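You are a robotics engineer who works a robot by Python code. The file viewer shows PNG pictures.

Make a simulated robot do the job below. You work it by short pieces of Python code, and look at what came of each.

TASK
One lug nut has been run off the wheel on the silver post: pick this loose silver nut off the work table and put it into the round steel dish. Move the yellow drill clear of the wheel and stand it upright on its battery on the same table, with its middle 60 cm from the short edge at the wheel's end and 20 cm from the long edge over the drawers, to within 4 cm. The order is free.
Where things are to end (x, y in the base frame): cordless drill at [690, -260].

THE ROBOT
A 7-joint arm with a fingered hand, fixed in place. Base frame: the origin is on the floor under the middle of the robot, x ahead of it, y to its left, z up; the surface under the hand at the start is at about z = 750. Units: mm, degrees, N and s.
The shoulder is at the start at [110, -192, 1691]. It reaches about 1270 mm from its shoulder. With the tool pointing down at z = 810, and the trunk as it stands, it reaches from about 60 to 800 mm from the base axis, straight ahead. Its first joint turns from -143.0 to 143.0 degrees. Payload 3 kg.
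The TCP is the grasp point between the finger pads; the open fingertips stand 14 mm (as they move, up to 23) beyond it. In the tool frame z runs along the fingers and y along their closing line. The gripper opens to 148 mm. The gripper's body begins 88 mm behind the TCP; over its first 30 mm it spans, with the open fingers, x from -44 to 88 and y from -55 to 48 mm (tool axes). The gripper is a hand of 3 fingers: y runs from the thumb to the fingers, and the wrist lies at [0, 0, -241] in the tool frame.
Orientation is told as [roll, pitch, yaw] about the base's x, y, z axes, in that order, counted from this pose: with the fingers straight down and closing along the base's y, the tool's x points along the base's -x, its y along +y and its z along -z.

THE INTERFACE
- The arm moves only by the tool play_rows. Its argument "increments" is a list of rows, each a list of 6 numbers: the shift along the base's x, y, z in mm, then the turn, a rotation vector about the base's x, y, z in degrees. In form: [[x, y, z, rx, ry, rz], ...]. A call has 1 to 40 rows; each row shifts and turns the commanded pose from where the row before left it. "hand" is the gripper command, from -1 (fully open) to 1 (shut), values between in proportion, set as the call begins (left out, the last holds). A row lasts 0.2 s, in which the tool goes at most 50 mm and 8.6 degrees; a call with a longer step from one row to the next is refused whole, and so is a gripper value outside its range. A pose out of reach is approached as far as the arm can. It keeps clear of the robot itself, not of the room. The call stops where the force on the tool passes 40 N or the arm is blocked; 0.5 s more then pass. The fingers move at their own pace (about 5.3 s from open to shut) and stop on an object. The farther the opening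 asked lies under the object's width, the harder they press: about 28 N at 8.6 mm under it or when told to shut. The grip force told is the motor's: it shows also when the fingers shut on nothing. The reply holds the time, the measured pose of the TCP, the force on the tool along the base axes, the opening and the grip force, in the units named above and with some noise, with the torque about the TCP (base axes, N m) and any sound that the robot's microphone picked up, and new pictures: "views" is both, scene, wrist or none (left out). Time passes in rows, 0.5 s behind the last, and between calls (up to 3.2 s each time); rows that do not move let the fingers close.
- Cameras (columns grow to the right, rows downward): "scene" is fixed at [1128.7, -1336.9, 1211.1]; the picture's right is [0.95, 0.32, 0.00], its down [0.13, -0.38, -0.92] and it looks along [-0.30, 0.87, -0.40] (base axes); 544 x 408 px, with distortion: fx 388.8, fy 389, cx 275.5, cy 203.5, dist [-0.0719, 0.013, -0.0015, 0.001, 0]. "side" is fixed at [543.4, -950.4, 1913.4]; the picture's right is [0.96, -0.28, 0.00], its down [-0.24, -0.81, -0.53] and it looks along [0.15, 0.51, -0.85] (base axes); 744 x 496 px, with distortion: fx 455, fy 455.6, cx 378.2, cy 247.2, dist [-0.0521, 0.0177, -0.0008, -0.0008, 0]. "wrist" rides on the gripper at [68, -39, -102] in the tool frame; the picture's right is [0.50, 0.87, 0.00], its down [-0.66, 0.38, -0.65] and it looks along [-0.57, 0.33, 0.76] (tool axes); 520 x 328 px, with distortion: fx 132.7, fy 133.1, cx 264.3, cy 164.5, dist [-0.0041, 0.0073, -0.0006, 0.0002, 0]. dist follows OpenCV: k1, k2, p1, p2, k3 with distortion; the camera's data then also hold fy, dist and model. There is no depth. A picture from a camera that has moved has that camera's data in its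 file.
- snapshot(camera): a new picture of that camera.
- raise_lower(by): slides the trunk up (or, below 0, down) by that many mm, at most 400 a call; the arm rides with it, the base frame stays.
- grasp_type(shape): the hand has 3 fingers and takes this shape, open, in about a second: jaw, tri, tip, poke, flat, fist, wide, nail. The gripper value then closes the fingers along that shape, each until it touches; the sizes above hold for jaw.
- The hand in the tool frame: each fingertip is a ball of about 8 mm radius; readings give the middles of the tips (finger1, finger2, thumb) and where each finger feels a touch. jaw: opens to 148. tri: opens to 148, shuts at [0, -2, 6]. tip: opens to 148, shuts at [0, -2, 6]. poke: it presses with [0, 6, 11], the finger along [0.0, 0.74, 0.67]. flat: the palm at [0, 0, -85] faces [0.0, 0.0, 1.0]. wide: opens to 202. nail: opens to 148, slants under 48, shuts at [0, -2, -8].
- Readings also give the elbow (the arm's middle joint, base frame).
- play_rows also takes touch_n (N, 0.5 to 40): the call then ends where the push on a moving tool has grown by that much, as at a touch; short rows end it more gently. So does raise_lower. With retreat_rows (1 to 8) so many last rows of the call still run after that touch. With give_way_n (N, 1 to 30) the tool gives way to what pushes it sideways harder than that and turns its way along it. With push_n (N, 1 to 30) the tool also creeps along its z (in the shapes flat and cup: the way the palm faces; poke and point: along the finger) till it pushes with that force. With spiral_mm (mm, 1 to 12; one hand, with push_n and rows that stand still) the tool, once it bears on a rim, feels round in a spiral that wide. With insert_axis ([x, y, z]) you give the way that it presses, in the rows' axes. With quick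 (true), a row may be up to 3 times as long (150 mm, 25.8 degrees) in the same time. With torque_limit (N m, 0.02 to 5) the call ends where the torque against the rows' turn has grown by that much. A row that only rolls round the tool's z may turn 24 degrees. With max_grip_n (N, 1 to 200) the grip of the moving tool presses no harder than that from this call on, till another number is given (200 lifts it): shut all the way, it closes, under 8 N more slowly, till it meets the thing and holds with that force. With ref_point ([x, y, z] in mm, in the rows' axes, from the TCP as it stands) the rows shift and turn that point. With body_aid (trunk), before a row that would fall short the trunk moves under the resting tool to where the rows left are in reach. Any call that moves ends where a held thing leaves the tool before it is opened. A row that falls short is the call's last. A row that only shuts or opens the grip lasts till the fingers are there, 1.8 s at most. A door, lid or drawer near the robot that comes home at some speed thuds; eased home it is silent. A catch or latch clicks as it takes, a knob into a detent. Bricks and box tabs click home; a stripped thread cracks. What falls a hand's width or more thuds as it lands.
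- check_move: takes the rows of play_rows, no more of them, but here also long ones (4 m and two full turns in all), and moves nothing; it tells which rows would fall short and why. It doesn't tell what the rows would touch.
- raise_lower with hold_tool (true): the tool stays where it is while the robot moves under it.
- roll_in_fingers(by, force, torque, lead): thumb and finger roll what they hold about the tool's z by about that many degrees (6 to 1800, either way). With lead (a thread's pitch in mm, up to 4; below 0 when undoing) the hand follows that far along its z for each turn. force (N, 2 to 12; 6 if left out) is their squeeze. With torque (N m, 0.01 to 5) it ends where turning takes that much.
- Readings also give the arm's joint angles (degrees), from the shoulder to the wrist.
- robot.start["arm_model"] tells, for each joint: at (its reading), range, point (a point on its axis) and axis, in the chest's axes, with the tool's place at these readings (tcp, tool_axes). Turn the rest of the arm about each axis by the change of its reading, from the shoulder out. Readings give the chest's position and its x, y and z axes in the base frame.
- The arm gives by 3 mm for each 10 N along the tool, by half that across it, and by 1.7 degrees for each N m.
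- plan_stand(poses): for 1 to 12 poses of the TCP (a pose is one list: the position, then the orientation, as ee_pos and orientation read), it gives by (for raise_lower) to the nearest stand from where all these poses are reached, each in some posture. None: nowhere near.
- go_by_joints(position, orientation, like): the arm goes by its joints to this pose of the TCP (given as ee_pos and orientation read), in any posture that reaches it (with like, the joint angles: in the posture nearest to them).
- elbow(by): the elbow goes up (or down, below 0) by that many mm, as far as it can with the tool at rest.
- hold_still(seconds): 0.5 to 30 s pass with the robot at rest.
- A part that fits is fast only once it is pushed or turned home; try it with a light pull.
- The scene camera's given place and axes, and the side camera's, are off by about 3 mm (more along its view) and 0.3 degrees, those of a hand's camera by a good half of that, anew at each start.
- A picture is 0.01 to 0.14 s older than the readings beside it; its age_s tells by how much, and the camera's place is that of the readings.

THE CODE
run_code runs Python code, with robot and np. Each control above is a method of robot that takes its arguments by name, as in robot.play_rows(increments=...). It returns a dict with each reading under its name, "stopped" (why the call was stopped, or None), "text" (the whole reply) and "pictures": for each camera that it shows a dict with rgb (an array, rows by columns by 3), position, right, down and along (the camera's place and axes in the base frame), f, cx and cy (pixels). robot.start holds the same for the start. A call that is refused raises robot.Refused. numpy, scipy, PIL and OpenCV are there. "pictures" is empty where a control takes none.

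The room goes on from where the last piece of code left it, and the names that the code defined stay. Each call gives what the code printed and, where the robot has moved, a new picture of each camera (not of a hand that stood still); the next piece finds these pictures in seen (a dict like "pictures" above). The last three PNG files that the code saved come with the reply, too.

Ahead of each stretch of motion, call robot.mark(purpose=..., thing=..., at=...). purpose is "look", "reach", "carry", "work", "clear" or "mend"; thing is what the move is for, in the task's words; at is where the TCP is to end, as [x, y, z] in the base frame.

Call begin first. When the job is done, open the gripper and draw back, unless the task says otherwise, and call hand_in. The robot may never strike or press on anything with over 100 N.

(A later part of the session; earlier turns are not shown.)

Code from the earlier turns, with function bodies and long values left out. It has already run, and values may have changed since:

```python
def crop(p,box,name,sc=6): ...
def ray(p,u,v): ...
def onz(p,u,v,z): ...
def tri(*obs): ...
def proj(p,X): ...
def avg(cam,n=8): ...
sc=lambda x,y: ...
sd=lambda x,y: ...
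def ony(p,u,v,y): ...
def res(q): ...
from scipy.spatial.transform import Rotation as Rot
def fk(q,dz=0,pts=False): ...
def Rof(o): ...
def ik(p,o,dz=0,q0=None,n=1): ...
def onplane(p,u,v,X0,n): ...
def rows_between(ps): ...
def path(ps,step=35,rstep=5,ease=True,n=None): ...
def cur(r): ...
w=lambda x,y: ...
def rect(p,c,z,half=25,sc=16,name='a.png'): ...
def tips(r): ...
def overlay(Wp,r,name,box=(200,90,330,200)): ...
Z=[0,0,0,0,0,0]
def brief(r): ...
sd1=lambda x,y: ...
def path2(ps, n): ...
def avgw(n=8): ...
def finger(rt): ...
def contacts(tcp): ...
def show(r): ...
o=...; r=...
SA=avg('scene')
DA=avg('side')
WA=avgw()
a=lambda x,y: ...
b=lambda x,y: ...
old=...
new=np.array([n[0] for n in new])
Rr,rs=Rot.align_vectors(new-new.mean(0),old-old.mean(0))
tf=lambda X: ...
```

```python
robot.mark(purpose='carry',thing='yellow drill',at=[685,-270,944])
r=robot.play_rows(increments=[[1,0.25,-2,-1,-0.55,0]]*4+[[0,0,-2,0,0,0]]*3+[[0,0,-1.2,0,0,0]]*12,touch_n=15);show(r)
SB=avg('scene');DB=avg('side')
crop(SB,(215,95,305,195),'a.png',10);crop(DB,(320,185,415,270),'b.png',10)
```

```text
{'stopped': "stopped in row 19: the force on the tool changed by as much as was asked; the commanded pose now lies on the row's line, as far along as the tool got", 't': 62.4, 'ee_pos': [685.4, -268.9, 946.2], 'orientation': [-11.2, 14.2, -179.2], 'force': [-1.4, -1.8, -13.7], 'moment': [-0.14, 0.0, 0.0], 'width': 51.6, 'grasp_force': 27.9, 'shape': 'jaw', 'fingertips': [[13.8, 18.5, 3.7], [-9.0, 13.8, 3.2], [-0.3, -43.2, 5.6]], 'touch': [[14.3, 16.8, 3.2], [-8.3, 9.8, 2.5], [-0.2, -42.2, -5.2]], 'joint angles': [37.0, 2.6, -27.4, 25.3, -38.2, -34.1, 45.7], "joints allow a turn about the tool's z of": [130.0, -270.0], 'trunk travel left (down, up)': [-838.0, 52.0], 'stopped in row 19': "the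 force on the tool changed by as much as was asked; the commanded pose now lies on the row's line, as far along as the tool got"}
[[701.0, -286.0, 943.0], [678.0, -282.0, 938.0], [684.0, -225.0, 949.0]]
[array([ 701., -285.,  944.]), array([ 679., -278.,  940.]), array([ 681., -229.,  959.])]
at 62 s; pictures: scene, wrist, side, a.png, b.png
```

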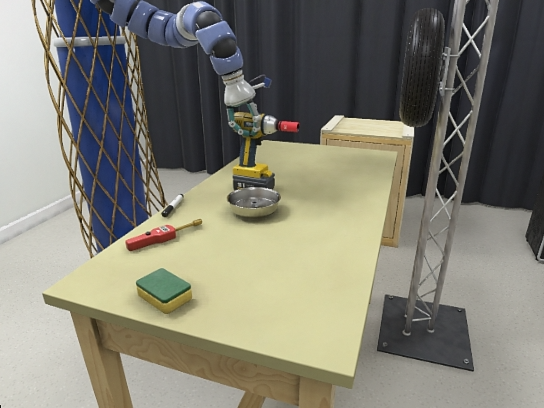

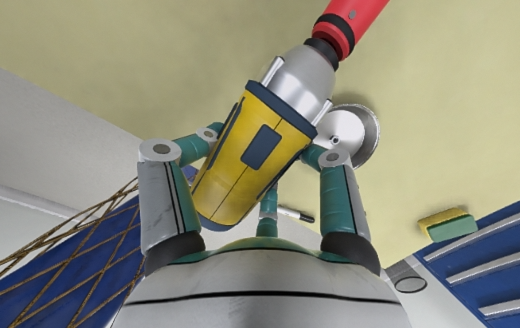

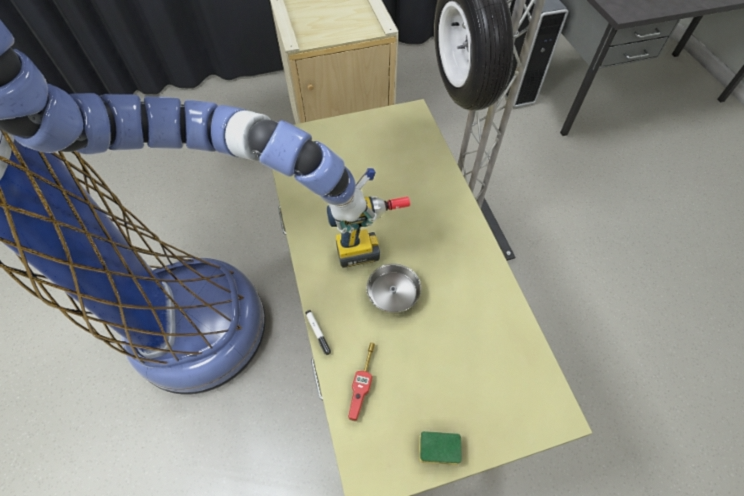

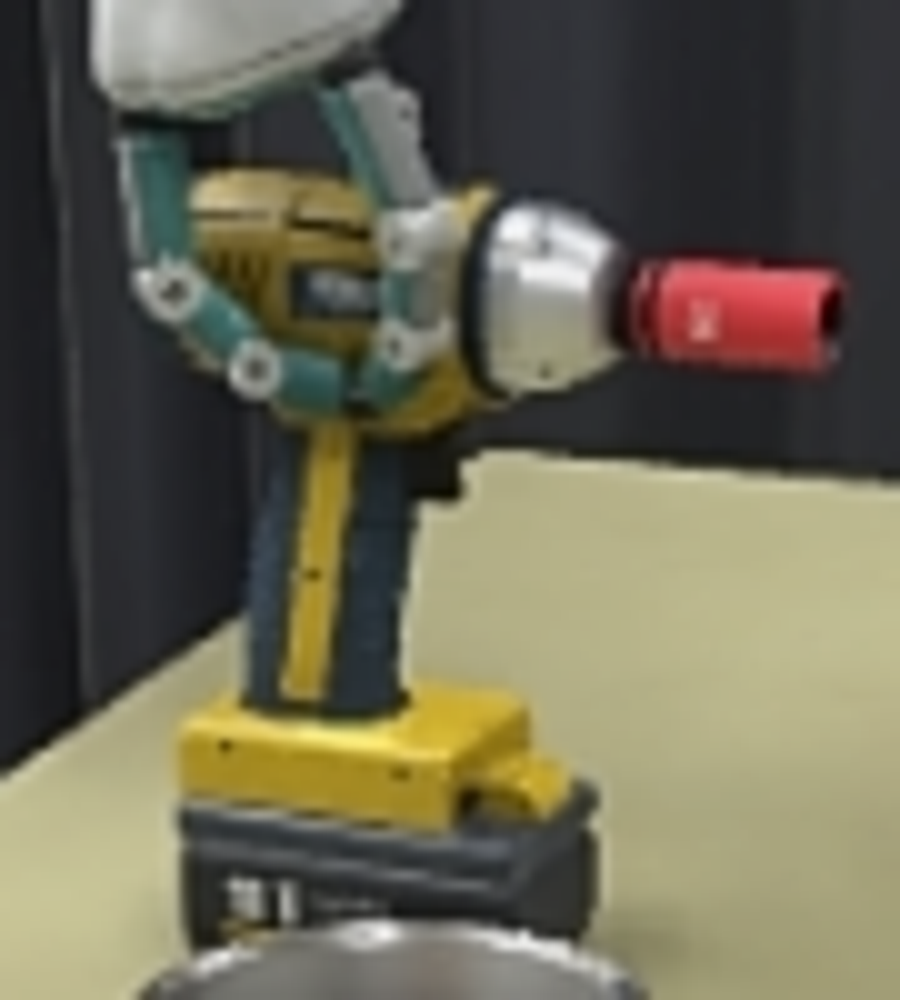

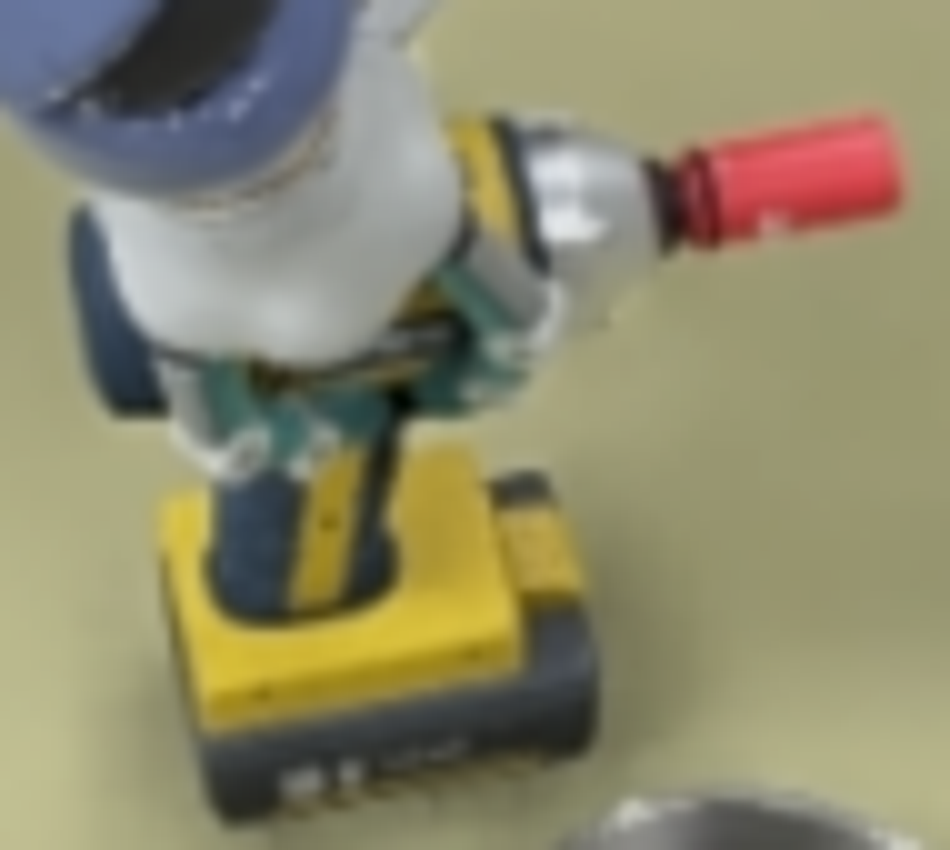

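```python
r=robot.play_rows(increments=[[0,0,-1.4,0,0,0]]*3);show(r)
if r['force'][2]>-5:
    robot.mark(purpose='clear',thing='yellow drill',at=[686,-281,1045])
    r=robot.play_rows(increments=[Z]*6+[[0,-1,0,0,0,0]]*5,hand=-1);show(r)
    up=[[0,-1,8,0,0,0],[0,-2,15,0,0,0],[0,-2,22,0,0,0],[0,-2,25,0,0,0],[0,0,20,0,0,0],[0,0,10,0,0,0]]
    print(robot.check_move(increments=up)['text'],ik(np.array(r['ee_pos'])+[0,-7,100],r['orientation'],30,r['joint angles']))
    WB=avgw();rect(WB,[690,-260],962,half=130,sc=4,name='c.png')
```

```text
{'stopped': None, 't': 63.0, 'ee_pos': [684.7, -269.9, 945.9], 'orientation': [-11.1, 14.2, -179.3], 'force': [-2.3, -2.8, -7.0], 'moment': [-0.11, 0.01, -0.01], 'width': 51.6, 'grasp_force': 28.0, 'shape': 'jaw', 'fingertips': [[13.8, 18.5, 3.7], [-9.0, 13.8, 3.2], [-0.3, -43.2, 5.6]], 'touch': [[14.1, 17.4, 2.8], [-8.6, 11.1, 3.1], [-0.3, -41.6, -4.5]], 'joint angles': [36.9, 2.6, -27.4, 25.3, -38.3, -34.0, 45.8], "joints allow a turn about the tool's z of": [130.0, -270.0], 'trunk travel left (down, up)': [-838.0, 52.0]}
[[700.0, -287.0, 942.0], [678.0, -283.0, 938.0], [683.0, -226.0, 949.0]]
[array([ 700., -286.,  943.]), array([ 678., -280.,  939.]), array([ 681., -230.,  958.])]
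at 63 s; pictures: scene, wrist, side
```

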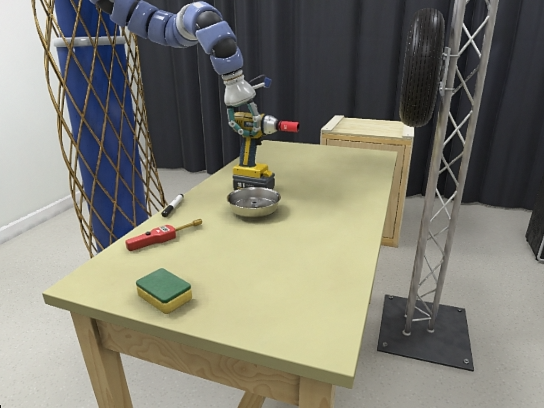

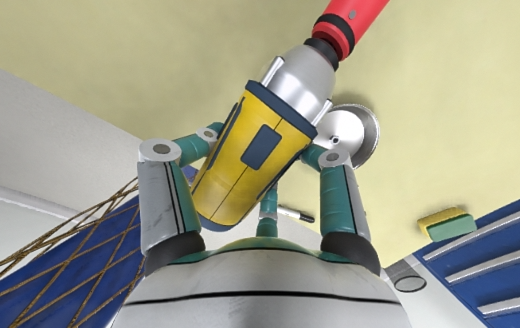

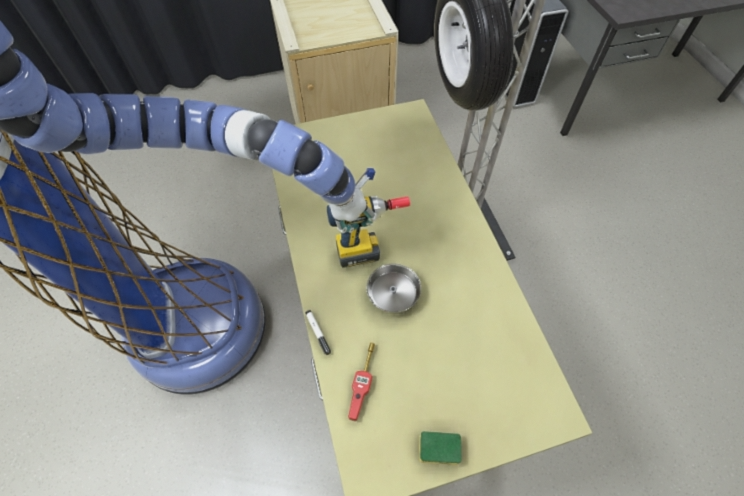

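```python
r=robot.play_rows(increments=[[-0.3,-0.3,-1.1,0,0,0]]*2);print(r['force'],r['moment'],r['ee_pos'])
robot.mark(purpose='clear',thing='yellow drill',at=[685,-281,1045])
r=robot.play_rows(increments=[Z]*7+[[0,-1,0,0,0,0]]*4,hand=-1);show(r)
up=[[0,-1,8,0,0,0],[0,-2,15,0,0,0],[0,-2,22,0,0,0],[0,-2,25,0,0,0],[0,0,20,0,0,0],[0,0,10,0,0,0]]
print(robot.check_move(increments=up)['text'],ik(np.array(r['ee_pos'])+[0,-7,100],r['orientation'],30,r['joint angles']))
WB=avgw();rect(WB,[690,-260],962,half=130,sc=4,name='c.png')
```

```text
[-1.7, -3.0, 1.0] [0.01, 0.0, 0.03] [683.5, -270.4, 945.3]
{'stopped': None, 't': 68.5, 'ee_pos': [684.1, -272.7, 937.8], 'orientation': [-11.0, 14.5, -179.4], 'force': [-0.4, 0.0, 0.6], 'moment': [-0.03, -0.03, 0.0], 'width': 147.0, 'grasp_force': 0.1, 'shape': 'jaw', 'fingertips': [[71.1, 40.4, 4.8], [-71.0, 41.8, 6.0], [-0.2, -81.1, 6.2]], 'joint angles': [37.9, 2.5, -27.1, 24.9, -37.2, -33.6, 45.7], "joints allow a turn about the tool's z of": [130.0, -270.0], 'trunk travel left (down, up)': [-838.0, 52.0]}
[[756.0, -311.0, 944.0], [619.0, -313.0, 907.0], [681.0, -192.0, 947.0]]
every row is in reach
fingertips at the last pose, as now bent (base frame): [[757.0, -318.0, 1043.0], [620.0, -320.0, 1007.0], [681.0, -198.0, 1047.0]] (np.float64(0.0), array([ 46. ,   6.1, -31.5,  25.9, -48. , -38.4,  37.1]))
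at 69 s; pictures: scene, wrist, side, c.png
```

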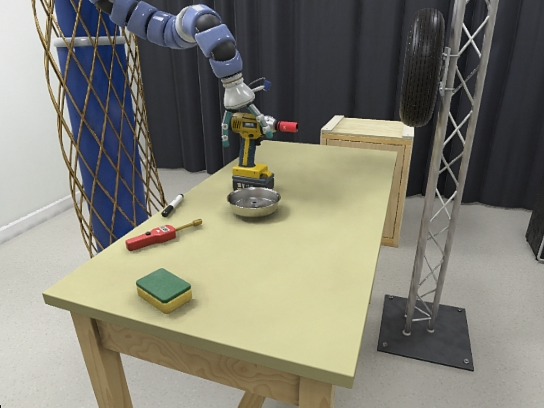

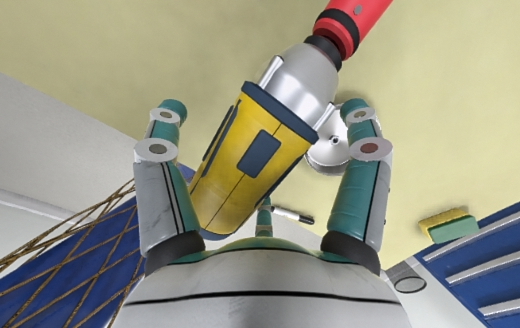

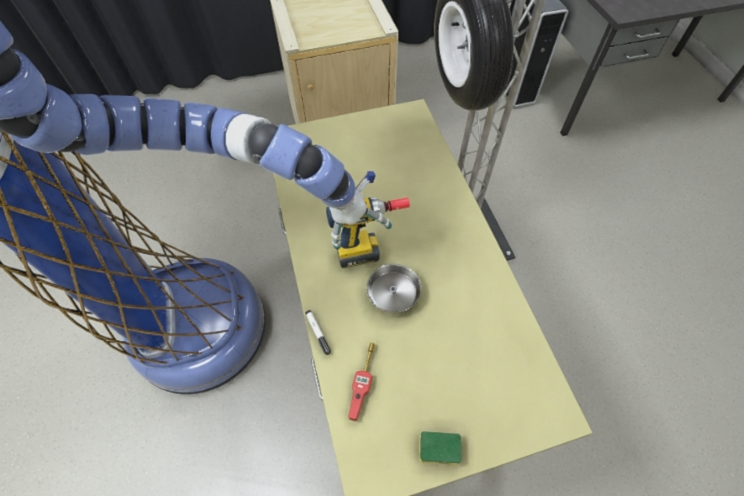

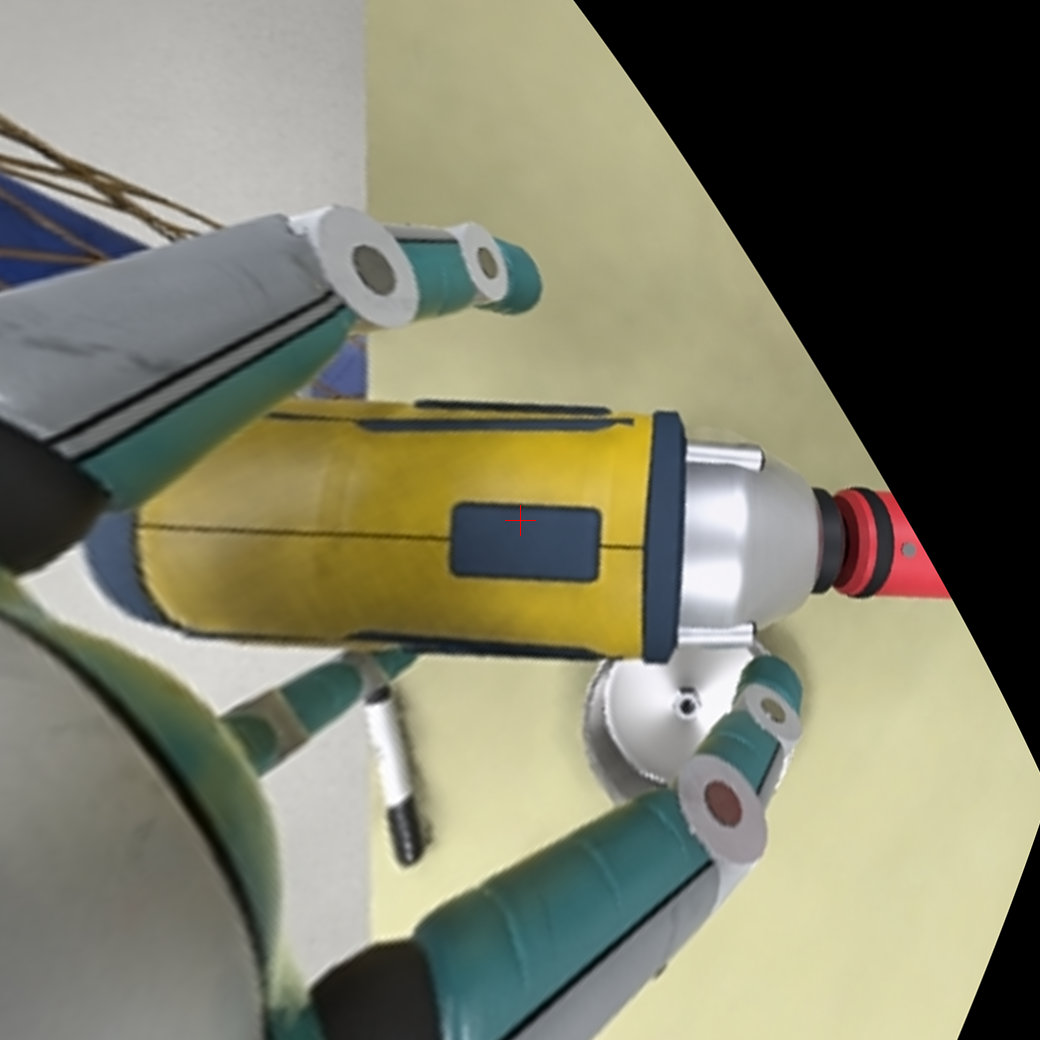

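```python
o=r['orientation'];E=[738,-305,1085]
rows=path([cur(r),[685,-281,1005]+o,[700,-289,1045]+o,E+o],step=25)
q=r['joint angles'];p=np.array(r['ee_pos']);err=[]
for w_ in rows:
    p=p+w_[:3];e,q=ik(p,o,30,q);err.append(e)
c=robot.check_move(increments=rows);print(max(err),q,c['text'])
if max(err)<3 and 'every row' in c['text']:
    robot.mark(purpose='clear',thing='yellow drill',at=E)
    r=robot.play_rows(increments=rows);show(r)
    SC=avg('scene');DC=avg('side');WC=avgw()
    crop(SC,(215,100,305,225),'a.png',8);crop(DC,(320,190,430,320),'b.png',8)
    rect(WC,[700,-330],790,half=200,sc=2.5,name='c.png')
```

```text
0.0 [ 50.3   8.9 -33.4  23.3 -47.9 -39.   43.8] every row is in reach
fingertips at the last pose, as now bent (base frame): [[811.0, -344.0, 1090.0], [674.0, -345.0, 1054.0], [735.0, -224.0, 1094.0]]
{'stopped': None, 't': 71.0, 'ee_pos': [738.5, -304.8, 1086.9], 'orientation': [-10.9, 14.2, -179.3], 'force': [0.4, 0.2, 0.4], 'moment': [0.0, 0.0, -0.01], 'width': 147.0, 'grasp_force': 0.1, 'shape': 'jaw', 'fingertips': [[71.1, 40.4, 4.8], [-71.0, 41.8, 6.0], [-0.2, -81.1, 6.2]], 'joint angles': [36.2, 7.6, -29.9, 26.0, -45.7, -39.1, 47.6], "joints allow a turn about the tool's z of": [120.0, -220.0], 'trunk travel left (down, up)': [-838.0, 52.0]}
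[[811.0, -343.0, 1092.0], [674.0, -346.0, 1056.0], [735.0, -224.0, 1096.0]]
at 71 s; pictures: scene, wrist, side, a.png, b.png, c.png
```

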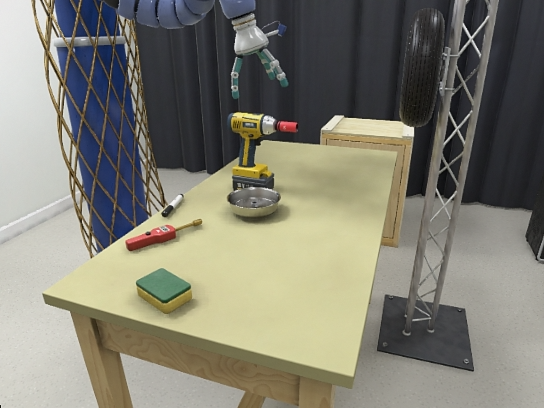

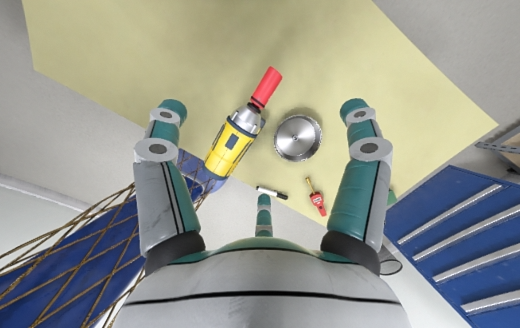

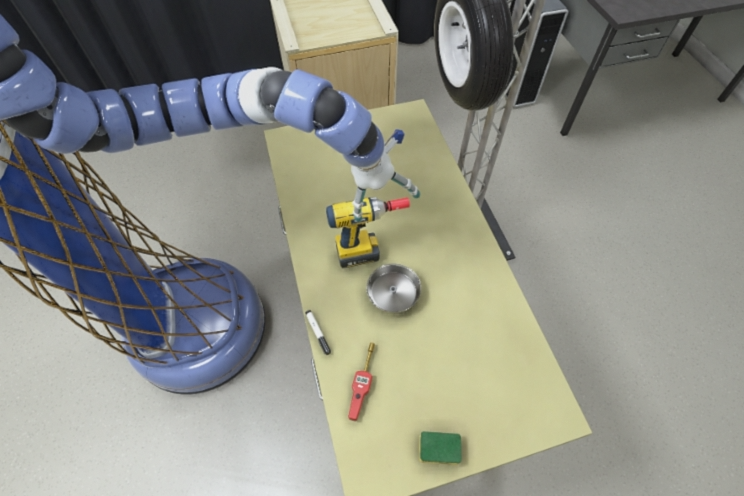

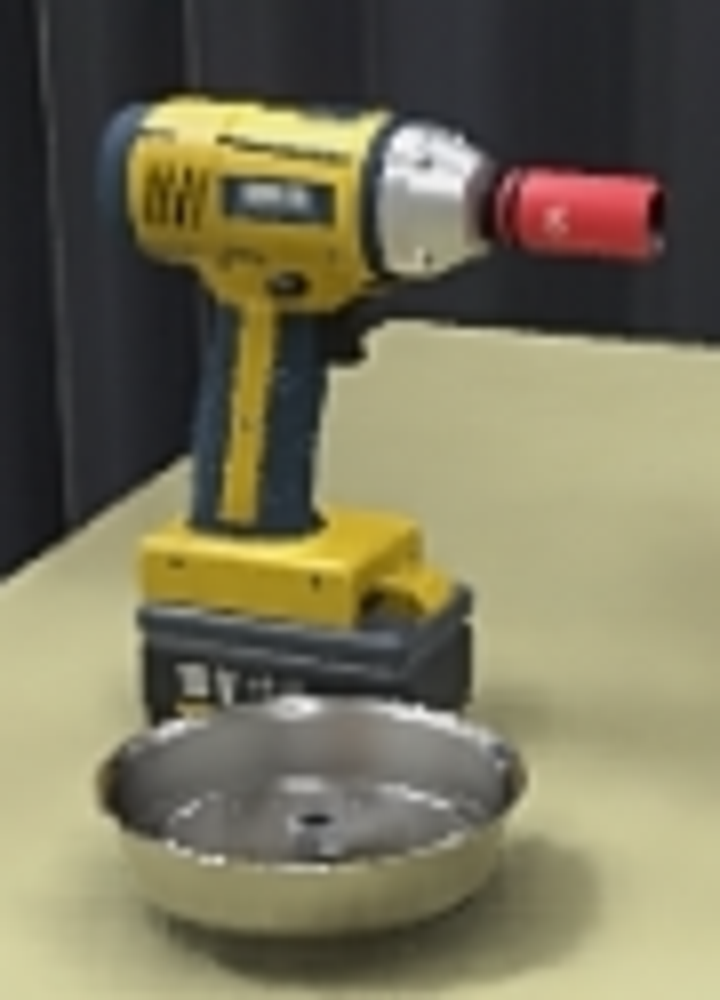

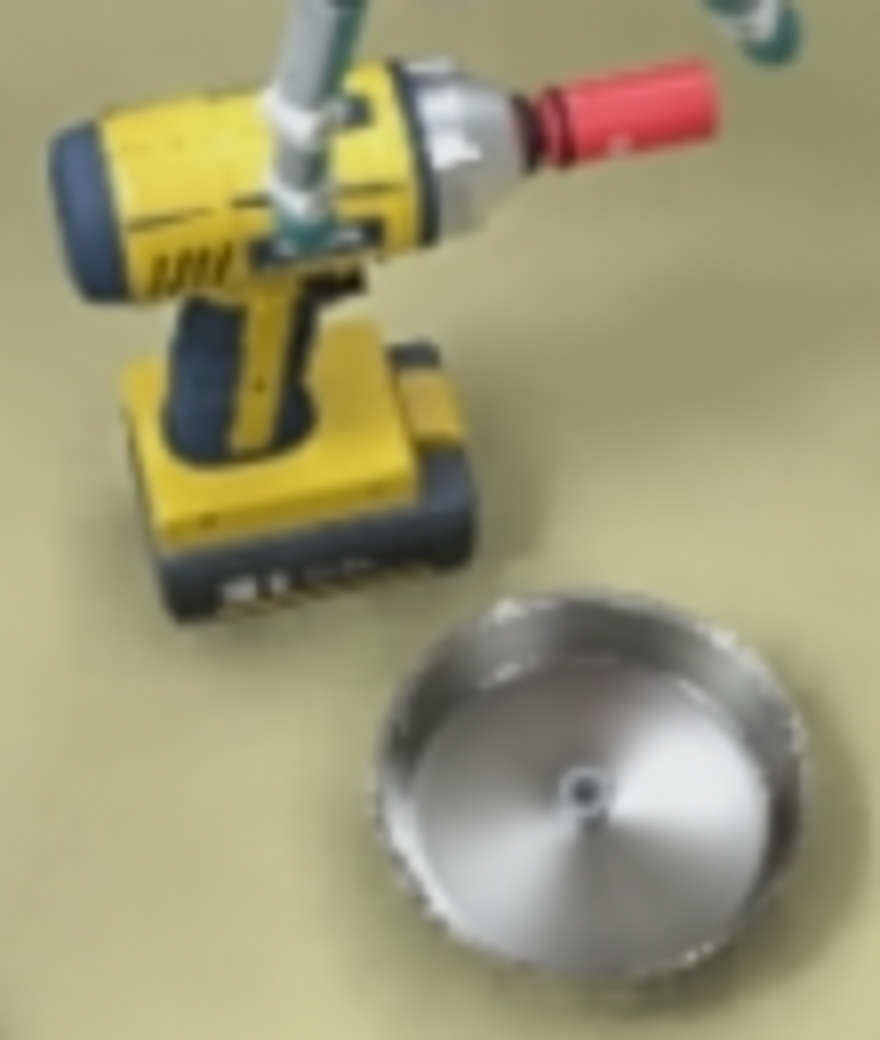

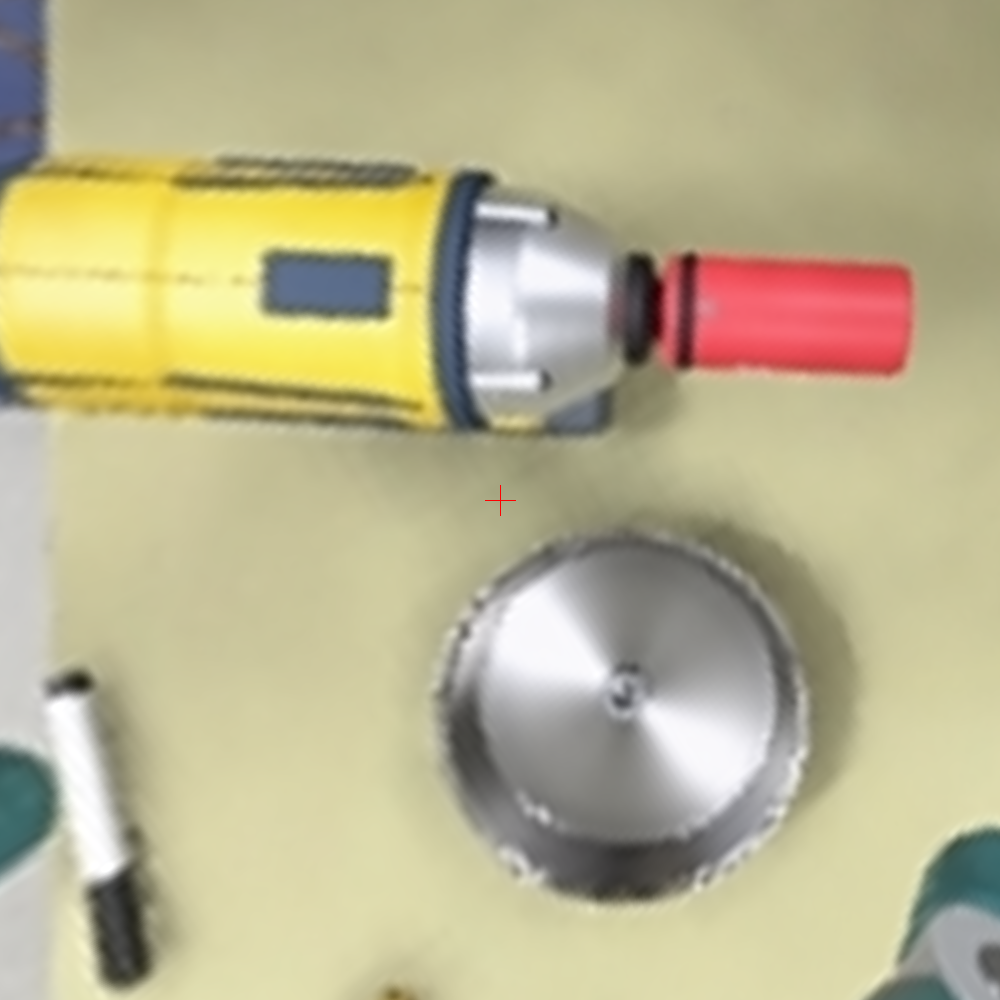

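```python
a=lambda x,y:(SC,215+x/8-.5,100+y/8-.5);b=lambda x,y:(DC,320+x/8-.5,190+y/8-.5)
new=np.array([tri(a(556,220),b(620,146))[0],tri(a(657,216),b(712,100))[0],tri(a(177,563),b(208,521))[0],tri(a(316,581),b(376,490))[0]])
o_=old[2:];Rr,rs=Rot.align_vectors(new-new.mean(0),o_-o_.mean(0));print(Rr.as_rotvec(degrees=True),rs)
print((Rr.apply(np.array([[930,175,750],[964,175,871]])-o_.mean(0))+new.mean(0)).round())
print(onz(*b(172,622),750),onz(*b(475,565),750))
```

```text
[-2.43670172 -0.19971582 -4.95767285] 3.0195202510483132
[[ 683. -262.  749.]
 [ 716. -260.  870.]]
[ 622.45671664 -286.01928977  750.        ] [ 736.10516222 -293.7298481   750.        ]
at 71 s; pictures: none, as the robot has not moved
```

Request:
hand_in()

```text
Handed in.
```

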